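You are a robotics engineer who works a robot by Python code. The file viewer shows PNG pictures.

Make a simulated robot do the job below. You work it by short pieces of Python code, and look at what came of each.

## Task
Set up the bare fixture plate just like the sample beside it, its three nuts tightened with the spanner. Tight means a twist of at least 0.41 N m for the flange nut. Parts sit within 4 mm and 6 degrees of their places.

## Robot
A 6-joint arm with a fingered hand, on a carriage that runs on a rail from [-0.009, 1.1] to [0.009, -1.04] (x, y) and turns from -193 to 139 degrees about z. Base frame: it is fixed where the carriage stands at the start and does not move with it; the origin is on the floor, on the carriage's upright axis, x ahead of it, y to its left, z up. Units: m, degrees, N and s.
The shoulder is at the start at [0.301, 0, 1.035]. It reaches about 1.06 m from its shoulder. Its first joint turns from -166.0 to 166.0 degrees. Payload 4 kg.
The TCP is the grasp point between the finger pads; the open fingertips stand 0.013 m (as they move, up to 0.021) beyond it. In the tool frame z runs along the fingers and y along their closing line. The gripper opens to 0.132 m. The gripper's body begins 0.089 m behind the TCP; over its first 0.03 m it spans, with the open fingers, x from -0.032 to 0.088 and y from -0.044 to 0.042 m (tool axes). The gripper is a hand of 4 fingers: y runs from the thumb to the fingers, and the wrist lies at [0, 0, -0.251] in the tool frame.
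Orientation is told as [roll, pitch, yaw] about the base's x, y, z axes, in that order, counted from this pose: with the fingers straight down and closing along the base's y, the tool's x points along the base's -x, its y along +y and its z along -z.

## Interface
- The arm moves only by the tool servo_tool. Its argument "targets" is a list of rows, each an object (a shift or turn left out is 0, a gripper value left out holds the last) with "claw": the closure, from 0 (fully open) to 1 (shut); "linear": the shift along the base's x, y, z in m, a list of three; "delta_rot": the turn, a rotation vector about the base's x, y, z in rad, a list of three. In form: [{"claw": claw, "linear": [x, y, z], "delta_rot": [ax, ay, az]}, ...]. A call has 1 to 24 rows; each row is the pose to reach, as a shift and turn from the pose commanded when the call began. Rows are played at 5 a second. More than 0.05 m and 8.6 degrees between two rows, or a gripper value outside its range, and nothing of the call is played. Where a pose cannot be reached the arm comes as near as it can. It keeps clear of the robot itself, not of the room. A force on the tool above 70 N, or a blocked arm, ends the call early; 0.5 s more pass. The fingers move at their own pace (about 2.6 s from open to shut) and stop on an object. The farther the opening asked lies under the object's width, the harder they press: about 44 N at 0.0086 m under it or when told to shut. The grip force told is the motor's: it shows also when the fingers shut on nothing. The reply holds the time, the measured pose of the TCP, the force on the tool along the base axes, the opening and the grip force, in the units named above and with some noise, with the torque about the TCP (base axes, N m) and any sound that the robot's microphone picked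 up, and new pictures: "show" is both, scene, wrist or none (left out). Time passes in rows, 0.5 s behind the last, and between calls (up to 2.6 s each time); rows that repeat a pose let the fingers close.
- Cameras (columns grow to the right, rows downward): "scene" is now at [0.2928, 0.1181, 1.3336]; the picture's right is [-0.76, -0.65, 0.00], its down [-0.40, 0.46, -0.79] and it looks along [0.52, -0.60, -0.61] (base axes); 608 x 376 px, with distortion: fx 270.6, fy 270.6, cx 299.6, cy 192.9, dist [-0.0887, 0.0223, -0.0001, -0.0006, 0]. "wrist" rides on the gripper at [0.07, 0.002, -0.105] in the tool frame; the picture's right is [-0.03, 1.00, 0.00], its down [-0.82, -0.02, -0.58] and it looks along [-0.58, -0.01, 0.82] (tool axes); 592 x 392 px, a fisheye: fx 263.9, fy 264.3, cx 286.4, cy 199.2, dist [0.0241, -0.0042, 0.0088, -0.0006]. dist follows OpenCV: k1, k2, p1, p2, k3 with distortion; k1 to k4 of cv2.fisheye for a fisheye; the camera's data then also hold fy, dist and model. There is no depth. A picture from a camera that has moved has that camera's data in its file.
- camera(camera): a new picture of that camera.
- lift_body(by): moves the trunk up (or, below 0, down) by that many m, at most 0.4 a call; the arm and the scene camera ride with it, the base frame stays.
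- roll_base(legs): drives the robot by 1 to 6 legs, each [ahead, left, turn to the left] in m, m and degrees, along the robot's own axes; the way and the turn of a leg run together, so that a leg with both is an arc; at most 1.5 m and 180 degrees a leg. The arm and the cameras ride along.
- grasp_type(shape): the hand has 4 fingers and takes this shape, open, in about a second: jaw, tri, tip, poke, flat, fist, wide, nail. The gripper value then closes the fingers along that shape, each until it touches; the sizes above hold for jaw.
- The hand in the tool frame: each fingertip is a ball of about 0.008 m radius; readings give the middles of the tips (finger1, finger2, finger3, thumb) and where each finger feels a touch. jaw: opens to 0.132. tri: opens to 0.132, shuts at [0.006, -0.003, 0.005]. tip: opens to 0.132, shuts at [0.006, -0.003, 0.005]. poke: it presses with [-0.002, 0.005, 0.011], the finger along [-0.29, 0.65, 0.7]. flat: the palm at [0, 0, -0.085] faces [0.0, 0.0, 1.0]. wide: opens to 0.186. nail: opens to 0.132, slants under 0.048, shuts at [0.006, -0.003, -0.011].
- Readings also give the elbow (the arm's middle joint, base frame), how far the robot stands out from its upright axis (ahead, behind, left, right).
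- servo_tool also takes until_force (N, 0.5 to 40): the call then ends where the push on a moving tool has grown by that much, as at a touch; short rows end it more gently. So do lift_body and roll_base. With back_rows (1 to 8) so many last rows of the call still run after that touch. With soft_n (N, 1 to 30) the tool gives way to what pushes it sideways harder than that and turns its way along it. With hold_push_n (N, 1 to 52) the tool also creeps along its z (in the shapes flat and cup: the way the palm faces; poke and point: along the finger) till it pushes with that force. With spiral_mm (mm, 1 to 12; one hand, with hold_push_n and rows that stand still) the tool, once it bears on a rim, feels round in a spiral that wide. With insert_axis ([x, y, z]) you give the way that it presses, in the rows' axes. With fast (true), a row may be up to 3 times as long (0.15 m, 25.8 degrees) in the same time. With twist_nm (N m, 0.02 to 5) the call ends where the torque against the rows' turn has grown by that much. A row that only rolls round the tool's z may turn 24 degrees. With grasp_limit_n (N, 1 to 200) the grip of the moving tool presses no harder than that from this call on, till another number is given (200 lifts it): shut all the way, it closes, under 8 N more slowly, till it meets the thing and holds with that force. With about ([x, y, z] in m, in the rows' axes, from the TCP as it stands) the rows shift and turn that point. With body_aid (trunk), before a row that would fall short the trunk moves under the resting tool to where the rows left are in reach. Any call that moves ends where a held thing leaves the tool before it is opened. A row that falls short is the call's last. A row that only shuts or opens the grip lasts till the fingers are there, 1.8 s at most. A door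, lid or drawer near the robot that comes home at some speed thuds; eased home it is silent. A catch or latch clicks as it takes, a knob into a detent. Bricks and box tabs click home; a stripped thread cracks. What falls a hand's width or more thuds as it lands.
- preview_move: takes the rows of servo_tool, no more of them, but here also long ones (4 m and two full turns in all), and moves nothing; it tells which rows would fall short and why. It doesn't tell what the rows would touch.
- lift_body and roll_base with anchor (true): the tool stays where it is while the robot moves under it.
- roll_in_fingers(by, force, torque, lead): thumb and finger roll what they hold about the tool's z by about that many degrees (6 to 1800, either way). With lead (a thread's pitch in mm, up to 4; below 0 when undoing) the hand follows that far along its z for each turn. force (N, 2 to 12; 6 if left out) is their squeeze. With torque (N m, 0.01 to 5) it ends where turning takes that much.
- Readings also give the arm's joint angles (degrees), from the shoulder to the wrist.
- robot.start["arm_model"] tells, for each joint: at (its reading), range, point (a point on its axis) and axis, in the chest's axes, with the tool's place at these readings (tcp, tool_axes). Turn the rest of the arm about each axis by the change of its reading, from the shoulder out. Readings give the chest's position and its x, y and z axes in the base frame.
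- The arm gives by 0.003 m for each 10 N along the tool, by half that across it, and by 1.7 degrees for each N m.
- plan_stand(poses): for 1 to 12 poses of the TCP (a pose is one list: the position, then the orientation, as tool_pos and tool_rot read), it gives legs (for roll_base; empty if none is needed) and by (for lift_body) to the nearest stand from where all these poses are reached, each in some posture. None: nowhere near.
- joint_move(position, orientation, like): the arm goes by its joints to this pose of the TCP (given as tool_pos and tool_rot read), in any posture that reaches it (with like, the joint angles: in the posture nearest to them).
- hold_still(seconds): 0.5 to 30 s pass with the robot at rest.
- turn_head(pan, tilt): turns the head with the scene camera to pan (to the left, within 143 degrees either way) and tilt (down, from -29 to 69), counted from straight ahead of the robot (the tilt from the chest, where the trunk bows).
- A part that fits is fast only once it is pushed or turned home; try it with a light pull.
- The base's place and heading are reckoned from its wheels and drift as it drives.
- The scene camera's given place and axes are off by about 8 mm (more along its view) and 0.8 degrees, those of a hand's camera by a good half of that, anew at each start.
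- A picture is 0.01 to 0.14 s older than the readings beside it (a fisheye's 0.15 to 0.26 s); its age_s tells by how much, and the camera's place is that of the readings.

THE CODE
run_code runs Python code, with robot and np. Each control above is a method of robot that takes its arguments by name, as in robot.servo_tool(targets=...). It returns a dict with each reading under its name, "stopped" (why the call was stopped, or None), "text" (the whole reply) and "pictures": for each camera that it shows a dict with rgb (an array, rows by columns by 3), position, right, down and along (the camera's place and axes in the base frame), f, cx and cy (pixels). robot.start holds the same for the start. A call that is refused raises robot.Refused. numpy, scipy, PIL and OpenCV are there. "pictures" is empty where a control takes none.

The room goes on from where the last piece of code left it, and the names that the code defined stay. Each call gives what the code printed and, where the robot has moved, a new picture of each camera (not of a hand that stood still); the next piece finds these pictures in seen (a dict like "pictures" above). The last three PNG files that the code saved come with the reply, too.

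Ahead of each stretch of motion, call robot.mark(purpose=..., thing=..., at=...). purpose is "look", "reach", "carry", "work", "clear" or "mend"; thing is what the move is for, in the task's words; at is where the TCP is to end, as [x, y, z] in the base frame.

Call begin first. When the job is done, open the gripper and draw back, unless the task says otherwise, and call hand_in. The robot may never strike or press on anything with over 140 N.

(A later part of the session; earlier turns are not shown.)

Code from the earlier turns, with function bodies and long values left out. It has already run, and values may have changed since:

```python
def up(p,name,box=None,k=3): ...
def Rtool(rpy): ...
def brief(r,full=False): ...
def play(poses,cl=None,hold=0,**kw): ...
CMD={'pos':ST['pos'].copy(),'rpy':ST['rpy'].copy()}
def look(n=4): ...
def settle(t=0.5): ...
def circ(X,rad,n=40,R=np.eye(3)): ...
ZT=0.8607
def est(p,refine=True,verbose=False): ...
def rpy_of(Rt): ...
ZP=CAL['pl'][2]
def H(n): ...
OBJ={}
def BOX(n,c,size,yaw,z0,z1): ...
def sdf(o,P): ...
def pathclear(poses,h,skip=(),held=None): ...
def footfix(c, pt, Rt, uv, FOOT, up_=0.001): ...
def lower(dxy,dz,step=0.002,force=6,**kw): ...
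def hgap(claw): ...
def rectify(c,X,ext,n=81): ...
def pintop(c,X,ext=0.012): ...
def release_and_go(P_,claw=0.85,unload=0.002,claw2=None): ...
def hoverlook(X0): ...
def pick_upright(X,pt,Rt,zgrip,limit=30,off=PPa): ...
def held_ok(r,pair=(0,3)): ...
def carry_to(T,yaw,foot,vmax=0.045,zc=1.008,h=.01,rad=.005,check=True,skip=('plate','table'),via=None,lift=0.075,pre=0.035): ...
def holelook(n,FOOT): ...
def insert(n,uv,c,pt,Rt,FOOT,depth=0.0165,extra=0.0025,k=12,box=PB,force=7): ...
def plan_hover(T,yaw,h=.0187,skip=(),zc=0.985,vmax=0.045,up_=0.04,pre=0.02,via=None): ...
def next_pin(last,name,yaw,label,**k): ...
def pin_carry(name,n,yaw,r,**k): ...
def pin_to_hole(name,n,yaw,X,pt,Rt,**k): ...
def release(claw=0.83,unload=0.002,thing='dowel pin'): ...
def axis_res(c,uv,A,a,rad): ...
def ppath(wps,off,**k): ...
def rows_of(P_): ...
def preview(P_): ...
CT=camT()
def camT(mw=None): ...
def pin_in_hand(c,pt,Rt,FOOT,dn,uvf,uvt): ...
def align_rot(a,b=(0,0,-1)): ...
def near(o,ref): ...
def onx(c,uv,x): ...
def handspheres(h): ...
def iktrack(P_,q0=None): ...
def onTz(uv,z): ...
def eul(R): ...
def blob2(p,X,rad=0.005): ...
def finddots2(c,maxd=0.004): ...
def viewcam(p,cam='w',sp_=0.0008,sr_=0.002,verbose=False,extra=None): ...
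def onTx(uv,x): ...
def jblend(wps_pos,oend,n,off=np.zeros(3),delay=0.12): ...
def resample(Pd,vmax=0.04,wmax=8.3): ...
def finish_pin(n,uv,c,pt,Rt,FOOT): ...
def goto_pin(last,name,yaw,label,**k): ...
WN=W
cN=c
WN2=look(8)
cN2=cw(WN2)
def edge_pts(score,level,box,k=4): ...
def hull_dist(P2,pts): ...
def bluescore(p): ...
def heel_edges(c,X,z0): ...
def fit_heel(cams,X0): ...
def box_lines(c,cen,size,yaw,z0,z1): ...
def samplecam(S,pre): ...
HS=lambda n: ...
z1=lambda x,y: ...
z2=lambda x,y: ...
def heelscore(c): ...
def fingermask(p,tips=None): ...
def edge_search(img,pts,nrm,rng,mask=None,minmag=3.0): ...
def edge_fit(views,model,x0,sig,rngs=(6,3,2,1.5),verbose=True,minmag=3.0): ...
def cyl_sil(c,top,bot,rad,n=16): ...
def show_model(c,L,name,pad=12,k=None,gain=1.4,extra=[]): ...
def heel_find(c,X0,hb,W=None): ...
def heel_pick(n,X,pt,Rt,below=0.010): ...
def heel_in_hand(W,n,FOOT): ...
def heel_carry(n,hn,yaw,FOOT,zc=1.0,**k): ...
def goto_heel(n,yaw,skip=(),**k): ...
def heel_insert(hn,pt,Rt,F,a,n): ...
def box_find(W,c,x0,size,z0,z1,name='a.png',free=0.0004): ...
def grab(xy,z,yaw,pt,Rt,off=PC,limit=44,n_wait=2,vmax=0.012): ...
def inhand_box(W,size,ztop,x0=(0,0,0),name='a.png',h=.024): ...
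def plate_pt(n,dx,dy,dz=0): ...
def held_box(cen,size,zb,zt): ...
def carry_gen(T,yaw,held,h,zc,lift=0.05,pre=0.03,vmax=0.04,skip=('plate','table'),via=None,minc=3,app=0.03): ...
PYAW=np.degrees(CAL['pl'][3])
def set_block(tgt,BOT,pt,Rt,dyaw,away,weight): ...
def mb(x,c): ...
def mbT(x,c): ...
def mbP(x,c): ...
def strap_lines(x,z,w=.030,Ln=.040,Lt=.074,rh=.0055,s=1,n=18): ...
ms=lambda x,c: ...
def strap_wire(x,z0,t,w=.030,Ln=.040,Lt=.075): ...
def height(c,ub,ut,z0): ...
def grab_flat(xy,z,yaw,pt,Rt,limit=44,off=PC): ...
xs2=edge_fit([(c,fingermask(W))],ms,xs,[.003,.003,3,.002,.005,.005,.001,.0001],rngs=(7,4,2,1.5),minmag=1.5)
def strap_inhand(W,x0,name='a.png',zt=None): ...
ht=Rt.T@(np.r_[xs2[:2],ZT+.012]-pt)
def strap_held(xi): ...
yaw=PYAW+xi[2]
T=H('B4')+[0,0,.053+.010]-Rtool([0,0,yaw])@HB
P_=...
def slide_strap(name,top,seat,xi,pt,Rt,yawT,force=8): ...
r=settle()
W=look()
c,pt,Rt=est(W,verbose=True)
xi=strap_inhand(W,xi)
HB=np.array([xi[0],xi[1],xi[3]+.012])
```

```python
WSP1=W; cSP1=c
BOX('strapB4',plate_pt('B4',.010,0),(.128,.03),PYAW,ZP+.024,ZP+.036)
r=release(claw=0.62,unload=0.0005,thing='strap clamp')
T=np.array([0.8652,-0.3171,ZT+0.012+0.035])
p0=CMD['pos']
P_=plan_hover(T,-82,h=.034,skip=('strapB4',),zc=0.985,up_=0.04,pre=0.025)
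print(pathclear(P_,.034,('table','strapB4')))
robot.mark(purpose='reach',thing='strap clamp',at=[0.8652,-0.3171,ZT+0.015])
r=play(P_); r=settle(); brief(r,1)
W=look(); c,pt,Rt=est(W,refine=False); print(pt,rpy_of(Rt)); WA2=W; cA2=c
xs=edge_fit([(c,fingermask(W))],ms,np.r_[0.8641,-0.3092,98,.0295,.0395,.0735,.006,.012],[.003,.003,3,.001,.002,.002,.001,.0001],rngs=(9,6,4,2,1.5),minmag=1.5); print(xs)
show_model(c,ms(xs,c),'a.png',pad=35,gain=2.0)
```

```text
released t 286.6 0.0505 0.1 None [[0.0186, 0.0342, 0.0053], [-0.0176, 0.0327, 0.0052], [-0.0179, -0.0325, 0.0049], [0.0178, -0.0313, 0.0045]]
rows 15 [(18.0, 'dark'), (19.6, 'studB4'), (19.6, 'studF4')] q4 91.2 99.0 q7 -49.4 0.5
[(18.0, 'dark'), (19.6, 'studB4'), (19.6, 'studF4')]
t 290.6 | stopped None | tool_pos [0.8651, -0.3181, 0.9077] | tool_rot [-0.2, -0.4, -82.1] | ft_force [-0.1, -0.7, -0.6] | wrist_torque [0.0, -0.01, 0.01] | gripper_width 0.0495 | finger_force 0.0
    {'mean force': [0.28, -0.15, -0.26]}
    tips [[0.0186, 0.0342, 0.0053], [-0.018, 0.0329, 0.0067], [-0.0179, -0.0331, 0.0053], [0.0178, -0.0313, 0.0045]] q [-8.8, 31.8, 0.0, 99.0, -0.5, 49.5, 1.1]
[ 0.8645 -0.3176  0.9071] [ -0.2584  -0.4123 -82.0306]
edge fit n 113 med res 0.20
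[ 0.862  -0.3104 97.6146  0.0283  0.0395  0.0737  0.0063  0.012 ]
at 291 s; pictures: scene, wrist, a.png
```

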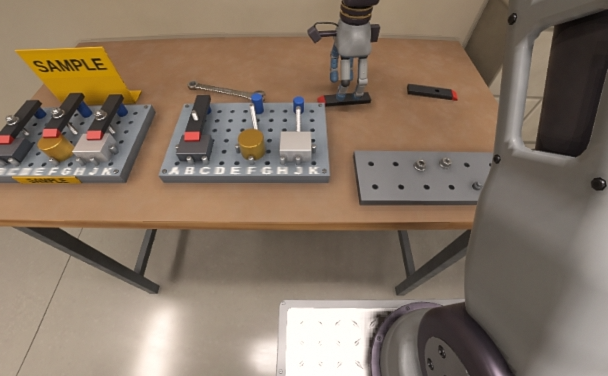

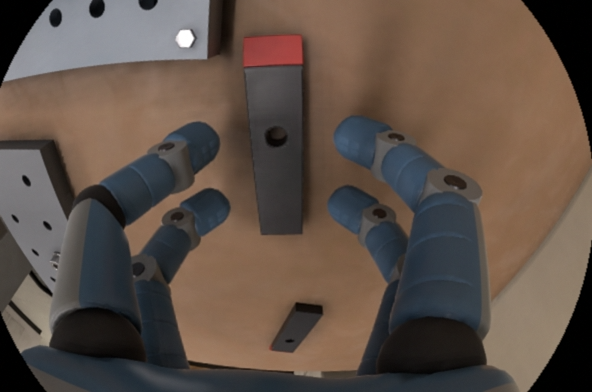

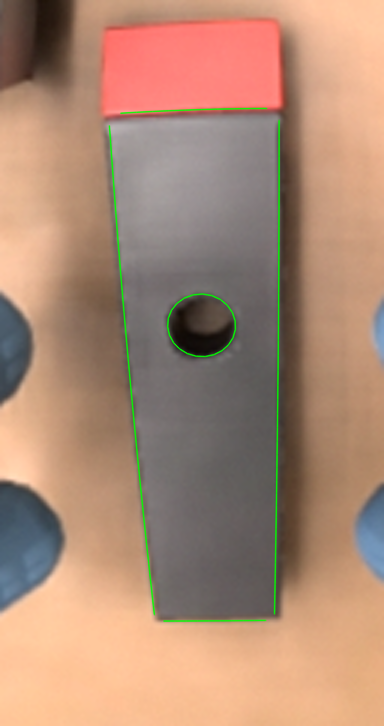

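```python
a=np.radians(xs[2]); u=np.array([np.cos(a),np.sin(a)])
r=grab_flat(xs[:2]-u*0.009+[0.0003,0],ZT+0.0088,xs[2]-180,pt,Rt)
W=look(); c,pt,Rt=est(W,refine=False); print(pt,rpy_of(Rt))
ht=Rt.T@(np.r_[xs[:2],ZT+.012]-pt); print(ht)
xi=strap_inhand(W,[ht[0],ht[1],0,0.002])
OBJ.pop('strapB')
HB=np.array([xi[0],xi[1],xi[3]+.012])
yaw=PYAW+xi[2]
T=H('F4')+[0,0,.069+.010]-Rtool([0,0,yaw])@HB
P_=carry_gen(T,yaw,strap_held(xi),.019,0.995,lift=0.075,pre=0.008,vmax=0.04,app=0.025,skip=('table',))
print(np.round(P_,3))
```

```text
t 292.5 | stopped None | tool_pos [0.8654, -0.3184, 0.8743] | tool_rot [-0.2, -0.4, -82.5] | ft_force [0.1, 0.7, 0.5] | wrist_torque [0.05, -0.03, -0.05] | gripper_width 0.0495 | finger_force 0.1
    {'touch': [[0.0218, 0.0341, 0.0149], None, None, None], "joints allow a turn about the tool's z of": [170.0, -170.0]}
t 294.0 | stopped None | tool_pos [0.8644, -0.3187, 0.8739] | tool_rot [-0.2, -0.4, -82.5] | ft_force [1.3, 0.4, 0.8] | wrist_torque [0.02, -0.01, 0.03] | gripper_width 0.0232 | finger_force 43.5
    {'mean force': [-0.09, 0.01, 0.45], 'touch': [[0.018, 0.0159, 0.0057], [-0.0178, 0.0159, 0.0049], [-0.0179, -0.014, 0.0049], [0.0184, -0.0131, 0.0048]], "joints allow a turn about the tool's z of": [170.0, -170.0]}
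    tips [[0.0173, 0.0205, 0.0048], [-0.0184, 0.0199, 0.0049], [-0.0184, -0.0175, 0.0057], [0.018, -0.0177, 0.0046]] q [-8.6, 34.5, 0.0, 100.3, -0.5, 45.5, 1.4]
[ 0.8654 -0.3194  0.873 ] [ -0.2089  -0.3704 -82.615 ]
[ 0.0094 -0.0022  0.0002]
edge fit n 88 med res 0.16
inhand [ 0.0085 -0.0006 -0.3485  0.0041  0.7299  0.0296  0.0401  0.0735  0.0064]
rows 15 [(10.1, 'held-studF4'), (12.1, 'held-plate'), (12.4, 'held-plate')] q4max 104.0 q7 -58.0 1.0
[[  0.864  -0.319   0.886   0.      0.    -82.355]
 [  0.864  -0.319   0.911   0.      0.    -82.355]
 [  0.861  -0.313   0.947   0.      0.    -80.462]
 [  0.847  -0.29    0.97    0.      0.    -73.36 ]
 [  0.833  -0.266   0.985   0.      0.    -65.829]
 [  0.821  -0.247   0.992   0.      0.    -58.299]
 [  0.812  -0.231   0.995   0.      0.    -50.768]
 [  0.803  -0.216   0.995   0.      0.    -43.238]
 [  0.794  -0.201   0.995   0.      0.    -35.707]
 [  0.785  -0.186   0.995   0.      0.    -28.176]
 [  0.776  -0.171   0.995   0.      0.    -20.646]
 [  0.767  -0.156   0.995   0.      0.    -13.115]
 [  0.757  -0.14    0.994   0.      0.     -5.584]
 [  0.747  -0.123   0.989   0.      0.     -0.814]
 [  0.745  -0.119   0.98    0.      0.      0.13 ]]
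at 294 s; pictures: scene, wrist, a.png
```

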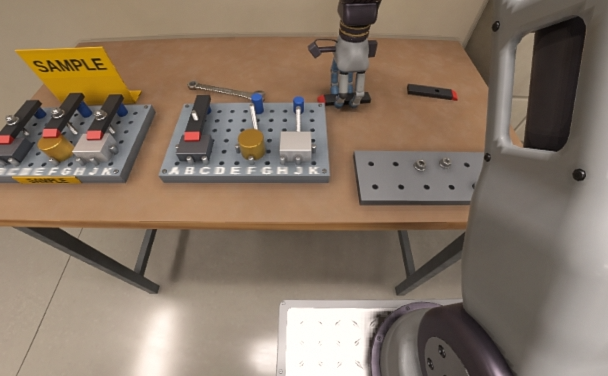

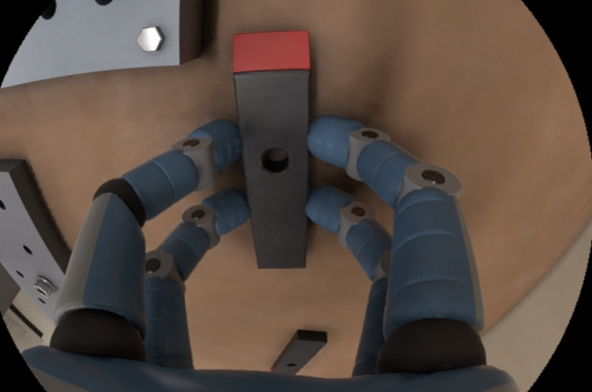

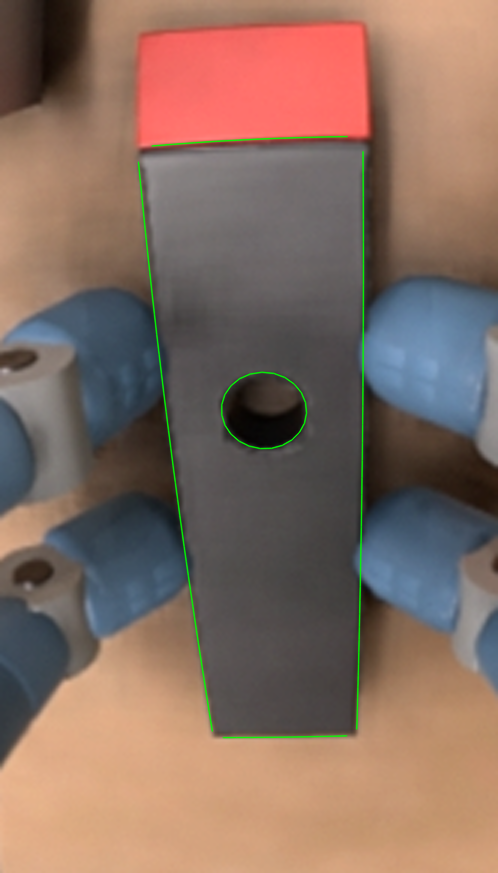

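```python
xi[3]=0.001; xi[1]=0.0; HB=np.array([xi[0],xi[1],xi[3]+.012]); T=H('F4')+[0,0,.069+.012]-Rtool([0,0,yaw])@HB
P_=carry_gen(T,yaw,strap_held(xi),.019,0.995,lift=0.075,pre=0.008,vmax=0.04,app=0.025,skip=('table',))
robot.mark(purpose='carry',thing='strap clamp',at=list(T-[0,0,.041]))
r=play(P_); r=settle(); brief(r,1)
W=look(); c,pt,Rt=est(W,verbose=True); print(pt,rpy_of(Rt))
xi=strap_inhand(W,xi)
HB=np.array([xi[0],xi[1],xi[3]+.012]); print('hole-stud',(pt+Rt@HB-H('F4')-[0,0,.069])*1000)
up(np.clip(W['rgb']*1.7,0,255).astype(np.uint8),'b.png',(220,110,340,210),9)
```

```text
rows 15 [(12.1, 'held-studF4'), (12.7, 'held-plate'), (14.0, 'held-plate')] q4max 104.0 q7 -58.0 1.0
t 298.0 | stopped None | tool_pos [0.745, -0.1199, 0.9789] | tool_rot [0.1, -0.2, -0.2] | ft_force [-0.4, -0.2, -2.6] | wrist_torque [-0.02, 0.0, 0.05] | gripper_width 0.024 | finger_force 43.6
    {'mean force': [0.01, -0.14, -3.32], 'touch': [[0.0186, 0.0166, 0.0037], [-0.0175, 0.0161, 0.0053], [-0.0182, -0.0138, 0.0042], [0.0177, -0.0129, 0.0041]]}
    tips [[0.0173, 0.0205, 0.0048], [-0.0182, 0.021, 0.0053], [-0.0183, -0.0174, 0.0048], [0.0177, -0.0183, 0.0047]] q [-32.8, 21.5, 0.0, 103.9, -0.2, 54.4, -57.0]
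viewcam n 6 e [ 0.69 -0.48  0.75 -0.44 -0.38  0.75] rms 0.068
[ 0.7446 -0.1194  0.977 ] [-0.1086 -0.3453 -0.1337]
edge fit n 85 med res 0.14
inhand [ 0.009   0.0014  0.4278  0.0008 -1.0601  0.0297  0.04    0.0739  0.0059]
hole-stud [-0.3526  1.447  10.6548]
at 298 s; pictures: scene, wrist, a.png, b.png
```

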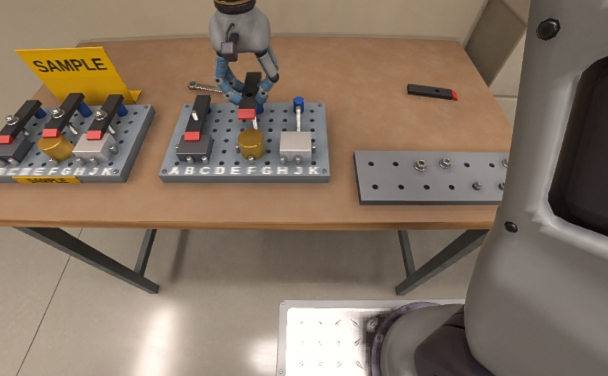

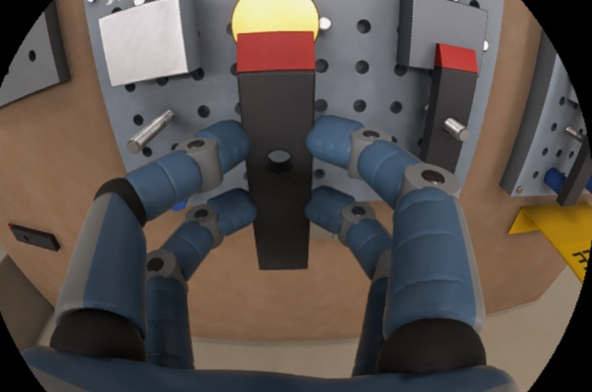

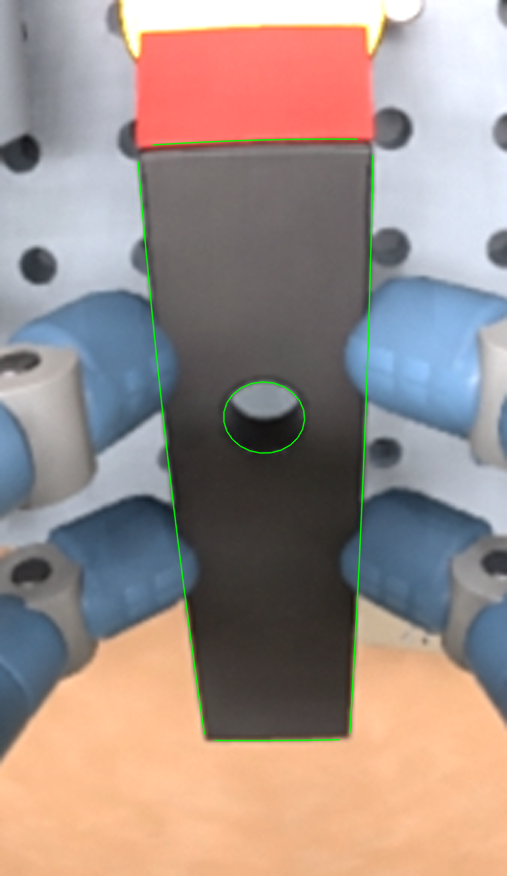

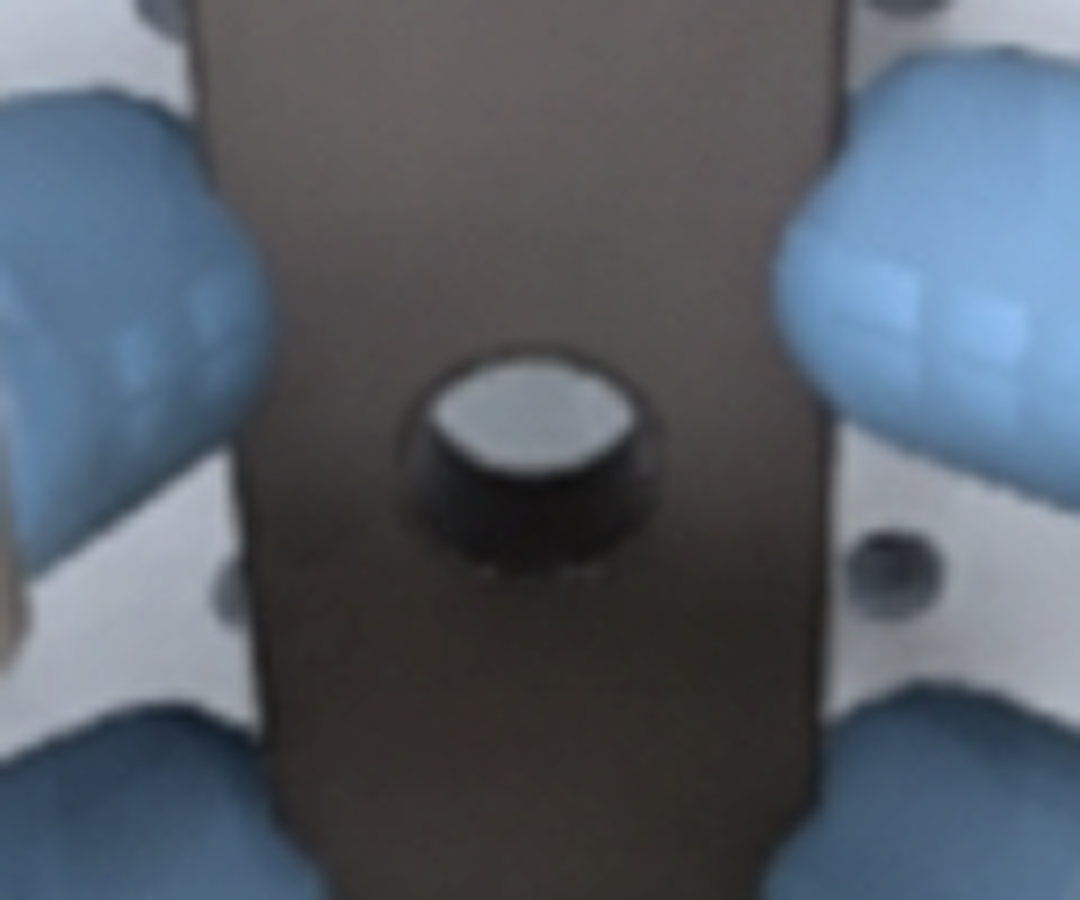

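```python
r=slide_strap('F4',.069,.040,xi,pt,Rt,PYAW)
r=settle(); brief(r,1)
W=look(); c,pt,Rt=est(W,verbose=True); print(pt,rpy_of(Rt))
xi=strap_inhand(W,xi)
HB=np.array([xi[0],xi[1],xi[3]+.012]); print('hole',(pt+Rt@HB-H('F4'))*1000,'yaw',rpy_of(Rt)[2]-xi[2]-PYAW)
```

```text
t 301.2 | stopped None | tool_pos [0.7461, -0.121, 0.9387] | tool_rot [-0.1, -0.4, 1.1] | ft_force [0.4, 0.1, 0.2] | wrist_torque [0.06, 0.0, 0.03] | gripper_width 0.0243 | finger_force 43.1
    {'mean force': [-0.35, -0.18, 0.59], 'touch': [[0.0181, 0.0172, 0.0042], [-0.0188, 0.016, 0.004], [-0.0181, -0.0143, 0.0042], [0.0195, -0.0138, 0.0044]], "joints allow a turn about the tool's z of": [230.0, -110.0]}
t 301.7 | stopped None | tool_pos [0.7461, -0.121, 0.9387] | tool_rot [0.0, -0.4, 1.1] | ft_force [0.0, 0.3, 1.1] | wrist_torque [0.06, -0.01, -0.04] | gripper_width 0.0243 | finger_force 44.3
    {'mean force': [-0.16, 0.4, 0.98], 'touch': [[0.0169, 0.017, 0.0047], [-0.0181, 0.0156, 0.0046], [-0.0184, -0.0142, 0.0038], [0.019, -0.0126, 0.0039]]}
    tips [[0.0171, 0.021, 0.0033], [-0.0187, 0.0203, 0.0055], [-0.0183, -0.0174, 0.0048], [0.0188, -0.018, 0.0036]] q [-32.6, 24.3, 0.0, 106.5, -0.2, 48.9, -58.5]
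viewcam n 7 e [ 0.77 -0.71  0.04  1.99  1.65  0.94] rms 0.222
[ 0.7453 -0.1213  0.9373] [ 0.0684 -0.1723  1.1015]
edge fit n 84 med res 0.14
inhand [ 0.0093  0.0012  1.0214  0.0008 -0.6833  0.0297  0.0399  0.0738  0.0054]
hole [-0.0631 -0.7445 39.9711] yaw -0.39855308172850956
at 302 s; pictures: scene, wrist, a.png
```

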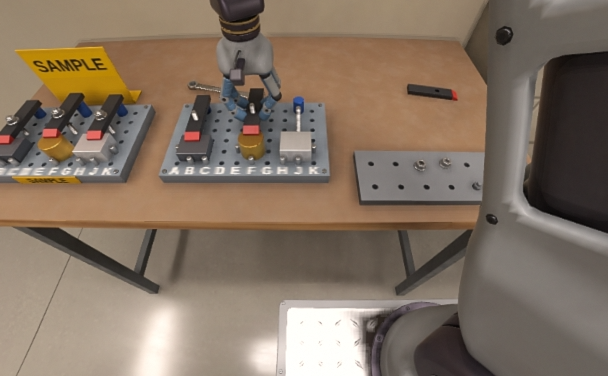

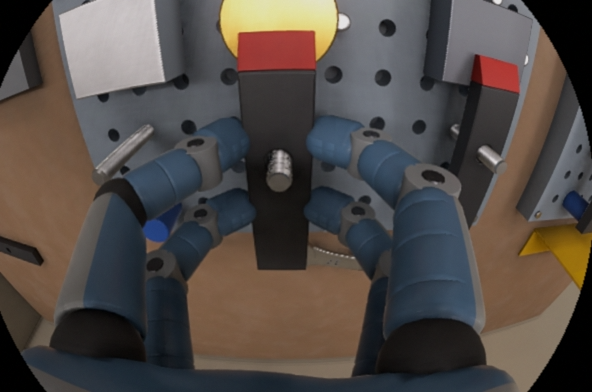

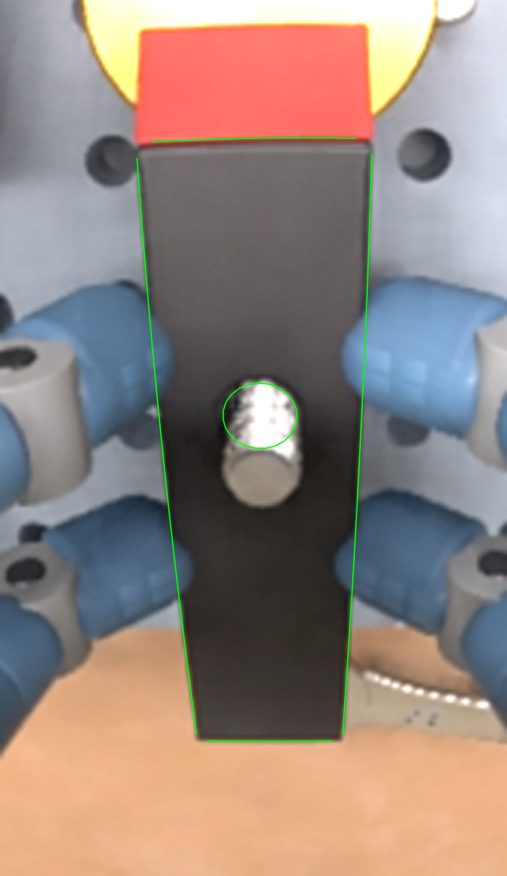

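```python
WSP2=W; cSP2=c
BOX('strapF4',plate_pt('F4',.010,0),(.128,.03),PYAW,ZP+.040,ZP+.052)
r=release(claw=0.62,unload=0.0005,thing='strap clamp')
T=np.array([0.9036,-0.5555,ZT+0.012+0.035])
P_=plan_hover(T,-99,h=.034,skip=('strapF4',),zc=0.99,up_=0.04,pre=0.025)
robot.mark(purpose='reach',thing='strap clamp',at=[0.9036,-0.5555,ZT+0.015])
r=play(P_); r=settle(); brief(r,1)
W=look(); c,pt,Rt=est(W,refine=False); print(pt,rpy_of(Rt)); WA3=W; cA3=c
xs=edge_fit([(c,fingermask(W))],ms,np.r_[0.9024,-0.5634,261,.0295,.0395,.0735,.006,.012],[.003,.003,3,.001,.002,.002,.001,.0001],rngs=(9,6,4,2,1.5),minmag=1.5); print(xs)
show_model(c,ms(xs,c),'a.png',pad=35,gain=2.0)
```

```text
released t 303.2 0.0506 0.0 None [[0.018, 0.033, 0.0057], [-0.0189, 0.0336, 0.0052], [-0.0179, -0.0332, 0.0056], [0.0192, -0.0331, 0.0048]]
rows 17 [(18.6, 'studF4'), (19.1, 'studF4'), (20.0, 'studF4')] q4 87.9 105.7 q7 -58.9 -5.5
t 307.5 | stopped None | tool_pos [0.9033, -0.556, 0.9072] | tool_rot [0.0, -0.4, -99.2] | ft_force [0.2, -0.5, -0.8] | wrist_torque [0.02, 0.04, -0.03] | gripper_width 0.0504 | finger_force 0.0
    {'mean force': [0.37, -0.14, 0.28]}
    tips [[0.018, 0.033, 0.0057], [-0.0189, 0.0336, 0.0052], [-0.0179, -0.0332, 0.0056], [0.0192, -0.0331, 0.0048]] q [14.2, 37.7, 0.0, 88.1, -0.4, 54.2, -4.8]
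[ 0.9045 -0.5565  0.9064] [ -0.0901  -0.234  -99.216 ]
edge fit n 116 med res 0.16
[  0.9027  -0.5634 261.3225   0.0277   0.0396   0.073    0.006    0.012 ]
at 308 s; pictures: scene, wrist, a.png
```

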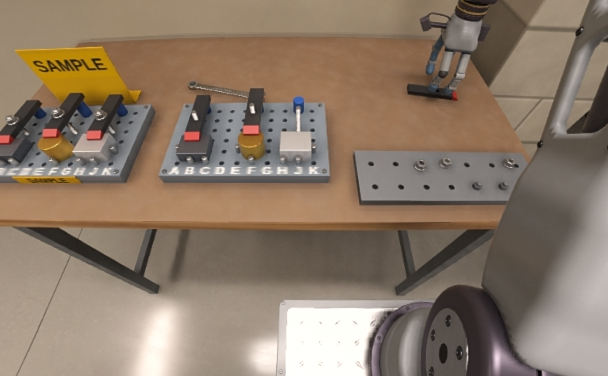

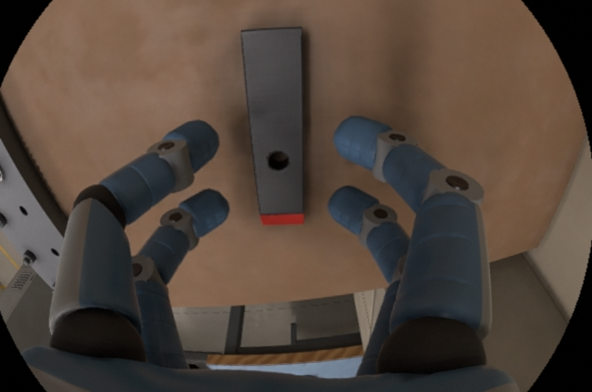

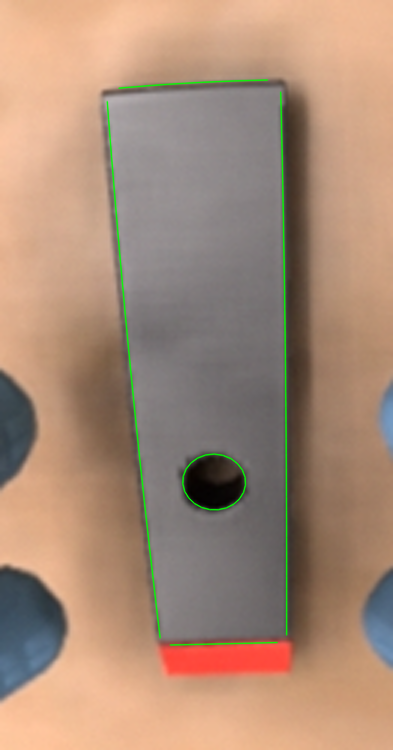

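```python
a=np.radians(xs[2]); u=np.array([np.cos(a),np.sin(a)])
r=grab_flat(xs[:2]-u*0.008,ZT+0.0090,xs[2]-360,pt,Rt)
assert held_ok(r,(0,1,2,3))
OBJ.pop('strapC')
xi=np.array([-0.008,0.001,180,0.0015]); HB=np.array([xi[0],xi[1],xi[3]+.012]); yaw=PYAW-180
T=H('J4')+[0,0,.061+.012]-Rtool([0,0,yaw])@HB
held=held_box([xi[0]+.01,xi[1]],(.13,.03),xi[3]+.012,xi[3])
P_=carry_gen(T,yaw,held,.019,0.99,lift=0.05,pre=0.01,vmax=0.04,app=0.035,skip=('table',))
robot.mark(purpose='carry',thing='strap clamp',at=list(T-[0,0,.041]))
r=play(P_); r=settle(); brief(r,1)
W=look(); c,pt,Rt=est(W,verbose=True); print(pt,rpy_of(Rt))
xi=strap_inhand(W,xi)
HB=np.array([xi[0],xi[1],xi[3]+.012]); print('hole-stud',(pt+Rt@HB-H('J4')-[0,0,.061])*1000)
```

```text
t 309.6 | stopped None | tool_pos [0.9022, -0.555, 0.8764] | tool_rot [0.1, -0.2, -98.7] | ft_force [-0.1, 0.1, 0.2] | wrist_torque [0.0, 0.0, 0.02] | gripper_width 0.0504 | finger_force 0.0
    {"joints allow a turn about the tool's z of": [170.0, -160.0]}
t 311.6 | stopped None | tool_pos [0.9028, -0.555, 0.8752] | tool_rot [0.1, -0.2, -98.7] | ft_force [-0.2, 0.4, -0.1] | wrist_torque [0.05, 0.01, 0.03] | gripper_width 0.0257 | finger_force 44.3
    {'mean force': [-0.18, 0.44, 0.0], 'touch': [[0.0183, 0.0169, 0.0043], [-0.0176, 0.0173, 0.0042], [-0.0176, -0.0131, 0.0041], [0.0178, -0.0134, 0.0041]]}
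    tips [[0.0182, 0.0213, 0.0051], [-0.0186, 0.0209, 0.0044], [-0.0177, -0.018, 0.0041], [0.0177, -0.0178, 0.0037]] q [14.1, 39.8, 0.0, 89.7, -0.3, 50.4, -5.3]
rows 15 [(12.1, 'held-studJ4'), (15.3, 'held-studJ4'), (18.5, 'held-studJ4')] q4max 112.0 q7 -6.0 113.0
t 315.6 | stopped None | tool_pos [0.7439, -0.2105, 0.9711] | tool_rot [0.0, -0.1, -179.7] | ft_force [-0.4, 0.1, -3.9] | wrist_torque [0.04, 0.0, 0.04] | gripper_width 0.0257 | finger_force 43.4
    {'mean force': [0.02, -0.27, -3.16], 'touch': [[0.0173, 0.0167, 0.0042], [-0.0182, 0.0174, 0.0038], [-0.0179, -0.012, 0.0043], [0.0184, -0.013, 0.0038]]}
    tips [[0.0182, 0.0213, 0.0051], [-0.0186, 0.0209, 0.0044], [-0.0177, -0.018, 0.0041], [0.0182, -0.0182, 0.0046]] q [-23.6, 17.2, 0.0, 111.7, 0.1, 51.3, 113.3]
viewcam n 6 e [ 0.16 -0.64 -0.58  1.27  1.14 -1.34] rms 0.053
[ 0.7447 -0.2102  0.9713] [   0.0402   -0.1798 -179.7446]
edge fit n 84 med res 0.15
inhand [ -0.0088   0.0014 180.023    0.0019  -0.0479   0.0297   0.0401   0.0733   0.0059]
hole-stud [-0.955  -2.0959 11.9454]
at 316 s; pictures: scene, wrist, a.png
```

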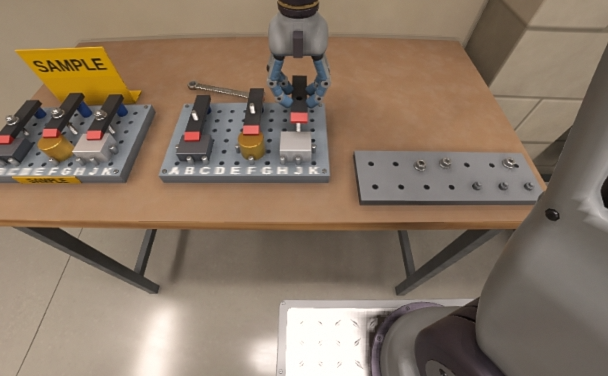

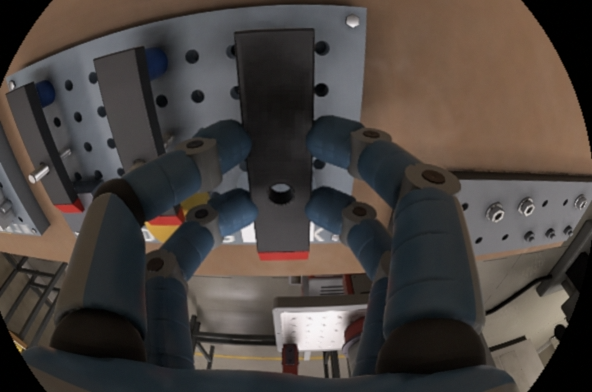

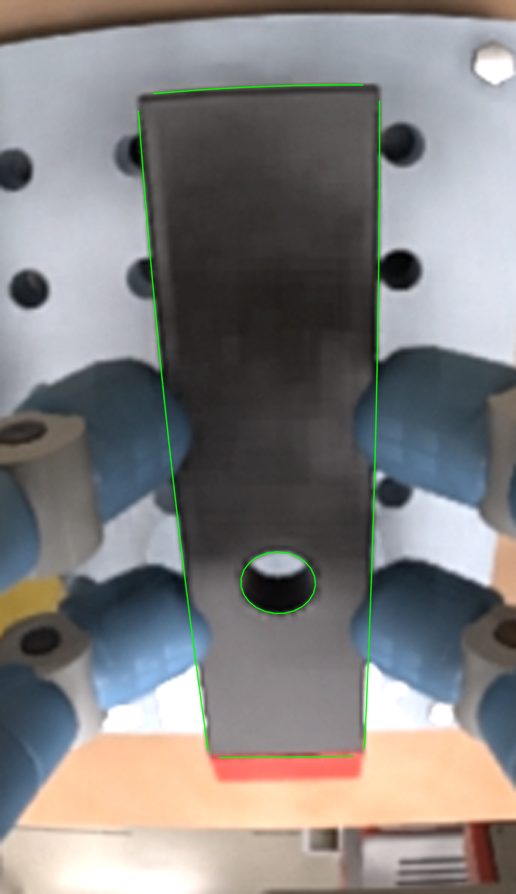

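```python
def slide_strap(name,top,seat,xi,pt,Rt,yawT,force=8):
    HB=np.array([xi[0],xi[1],xi[3]+.012])
    dyaw=(yawT+xi[2]-rpy_of(Rt)[2]+180)%360-180; assert abs(dyaw)<4; o=CMD['rpy']+[0,0,dyaw]
    f0=CMD['pos']+Rtool(CMD['rpy'])@HB; cur=pt+Rt@HB; dlt=H(name)-cur; h0=-dlt[2]
    zs=[top+.007,top+.004,top+.002,top-.001,top-.004]+list(np.linspace(top-.008,seat+.003,6))+[seat+.0005,seat-.001,seat-.002,seat-.002,seat-.002]
    P_=np.array([np.r_[f0+dlt+[0,0,z]-Rtool(o)@HB,o] for z in zs])
    r=play(P_,None,0,until_force=force); brief(r); return r
r=slide_strap('J4',.061,.032,xi,pt,Rt,PYAW)
r=settle(); brief(r,1)
W=look(); c,pt,Rt=est(W,verbose=True); print(pt,rpy_of(Rt))
xi=strap_inhand(W,xi)
HB=np.array([xi[0],xi[1],xi[3]+.012]); print('hole',(pt+Rt@HB-H('J4'))*1000,'yaw',rpy_of(Rt)[2]-xi[2]-PYAW)
up(np.clip(WN['rgb']*1.3,0,255).astype(np.uint8),'b.png',None,2)
up(np.clip(WN2['rgb']*1.3,0,255).astype(np.uint8),'c.png',None,2)
```

```text
t 319.2 | stopped stopped in row 15: the force on the tool changed by as much as was asked; the commanded pose now lies on the row's line, as far along as the tool got | tool_pos [0.7463, -0.2067, 0.9314] | tool_rot [0.1, -0.2, -179.3] | ft_force [-0.5, 0.3, -2.8] | wrist_torque [-0.04, -0.04, -0.02] | gripper_width 0.0259 | finger_force 44.1
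    {'touch': [[0.0186, 0.0163, 0.0038], [-0.018, 0.016, 0.0045], [-0.0179, -0.0142, 0.0037], [0.0183, -0.0138, 0.0039]], "joints allow a turn about the tool's z of": [60.0, -280.0], 'stopped in row 15': "the force on the tool changed by as much as was asked; the commanded pose now lies on the row's line, as far along as the tool got"}
t 319.7 | stopped None | tool_pos [0.7463, -0.2067, 0.9314] | tool_rot [0.0, -0.2, -179.3] | ft_force [0.2, -0.9, -2.2] | wrist_torque [-0.05, -0.04, 0.02] | gripper_width 0.026 | finger_force 44.4
    {'mean force': [0.02, -0.11, -1.78], 'touch': [[0.0176, 0.0153, 0.0043], [-0.0176, 0.0168, 0.0043], [-0.018, -0.0139, 0.0039], [0.0178, -0.0138, 0.0042]]}
    tips [[0.0182, 0.0213, 0.0051], [-0.0186, 0.0209, 0.0044], [-0.0177, -0.018, 0.0041], [0.0182, -0.0182, 0.0046]] q [-23.8, 20.7, 0.0, 113.7, 0.1, 45.8, 113.0]
viewcam n 9 e [-0.36 -0.99 -0.36  2.79 -0.36  0.59] rms 0.089
[ 0.7459 -0.2073  0.9307] [   0.0083   -0.0975 -179.3222]
edge fit n 82 med res 0.14
inhand [ -0.0089   0.0012 180.0426   0.002   -0.1364   0.0297   0.0402   0.0734   0.0054]
hole [ 0.2196  0.8577 32.1701] yaw -359.8435249402481
at 320 s; pictures: scene, wrist, a.png, b.png, c.png
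```

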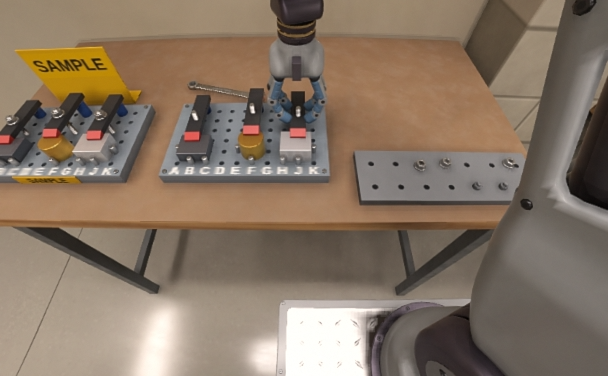

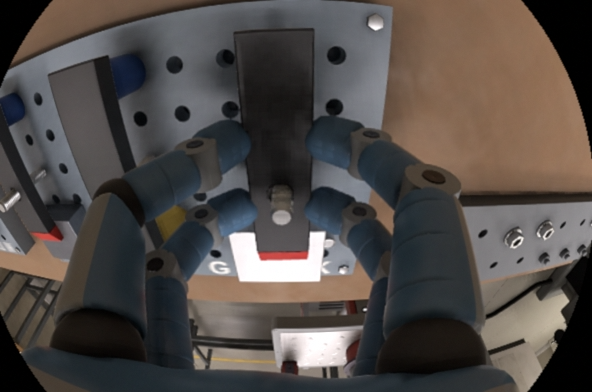

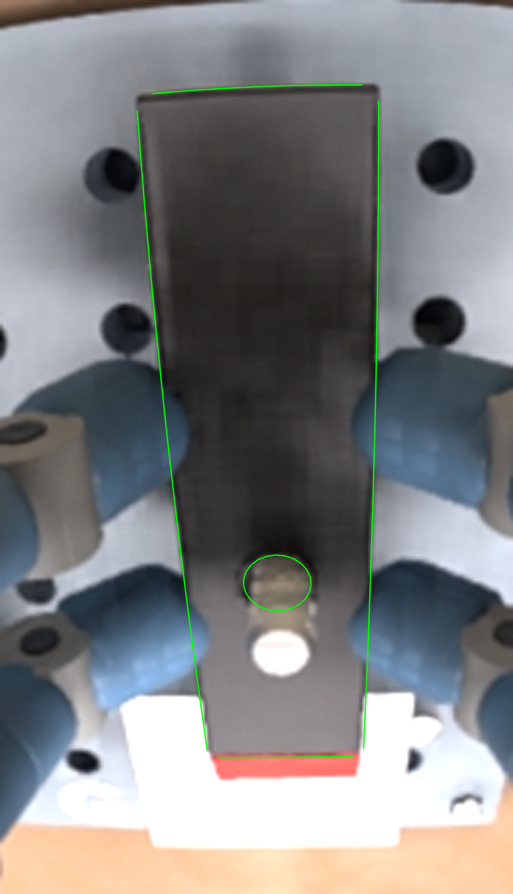

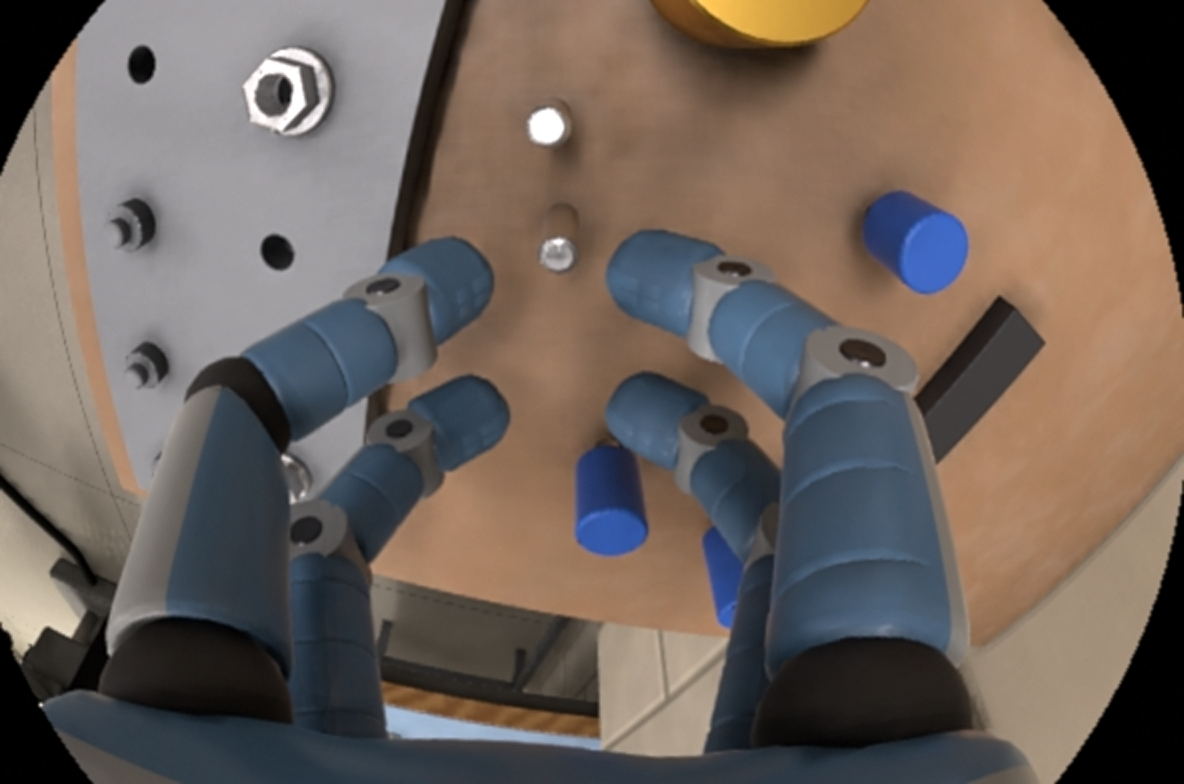

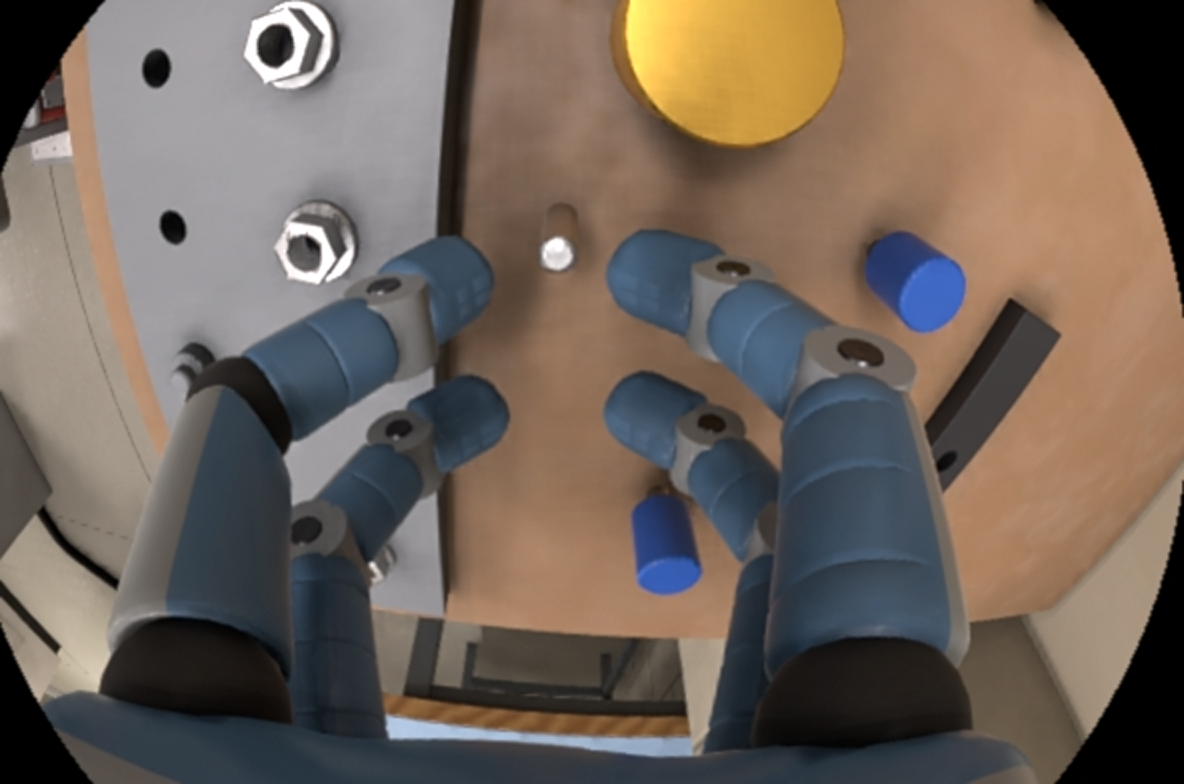

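```python
ZR=ZT+.014
def hexpts(C,af,ang): t=np.radians(ang+30+60*np.arange(7)); return np.array(C)+af/np.sqrt(3)*np.c_[np.cos(t),np.sin(t),0*t]
def nut_lines(c,xy,ang,zb,af=.017,h=.014,rf=.012,hf=.003,rb=.005,vis=True):
    """ang: direction of a flat's normal"""
    K=hexpts([*xy,zb+h],af,ang); L=[np.linspace(a+(b-a)*.15,a+(b-a)*.85,6) for a,b in zip(K[:-1],K[1:])]
    L.append(circ([*xy,zb+h],rb,20))
    v=(c['position']-np.r_[xy,zb])[:2]; a0=np.arctan2(v[1],v[0]); t=a0+np.linspace(-1.5,1.5,24)
    L.append(np.c_[xy[0]+rf*np.cos(t),xy[1]+rf*np.sin(t),0*t+zb+hf])
    K=hexpts([*xy,zb+hf],af,ang)
    for a,b in zip(K[:-1],K[1:]):
        n=((a+b)/2-np.r_[xy,zb+hf]); n/=np.linalg.norm(n); w=c['position']-(a+b)/2
        if n@w/np.linalg.norm(w)>.15: L.append(np.linspace(a+(b-a)*.15,a+(b-a)*.85,6))
    return L
up(np.clip(WN['rgb']*1.0,0,255).astype(np.uint8),'a.png',(112,14,176,78),14)
up(np.clip(WN2['rgb']*1.0,0,255).astype(np.uint8),'b.png',(112,0,192,150),7)
print(cN['position'],cN2['position'])
up(np.clip(WSP1['rgb']*1.3,0,255).astype(np.uint8),'c.png',(500,130,592,240),9)
```

```text
[ 0.7239 -0.485   1.0148] [ 0.721  -0.4562  1.0154]
at 320 s; pictures: a.png, b.png, c.png
```

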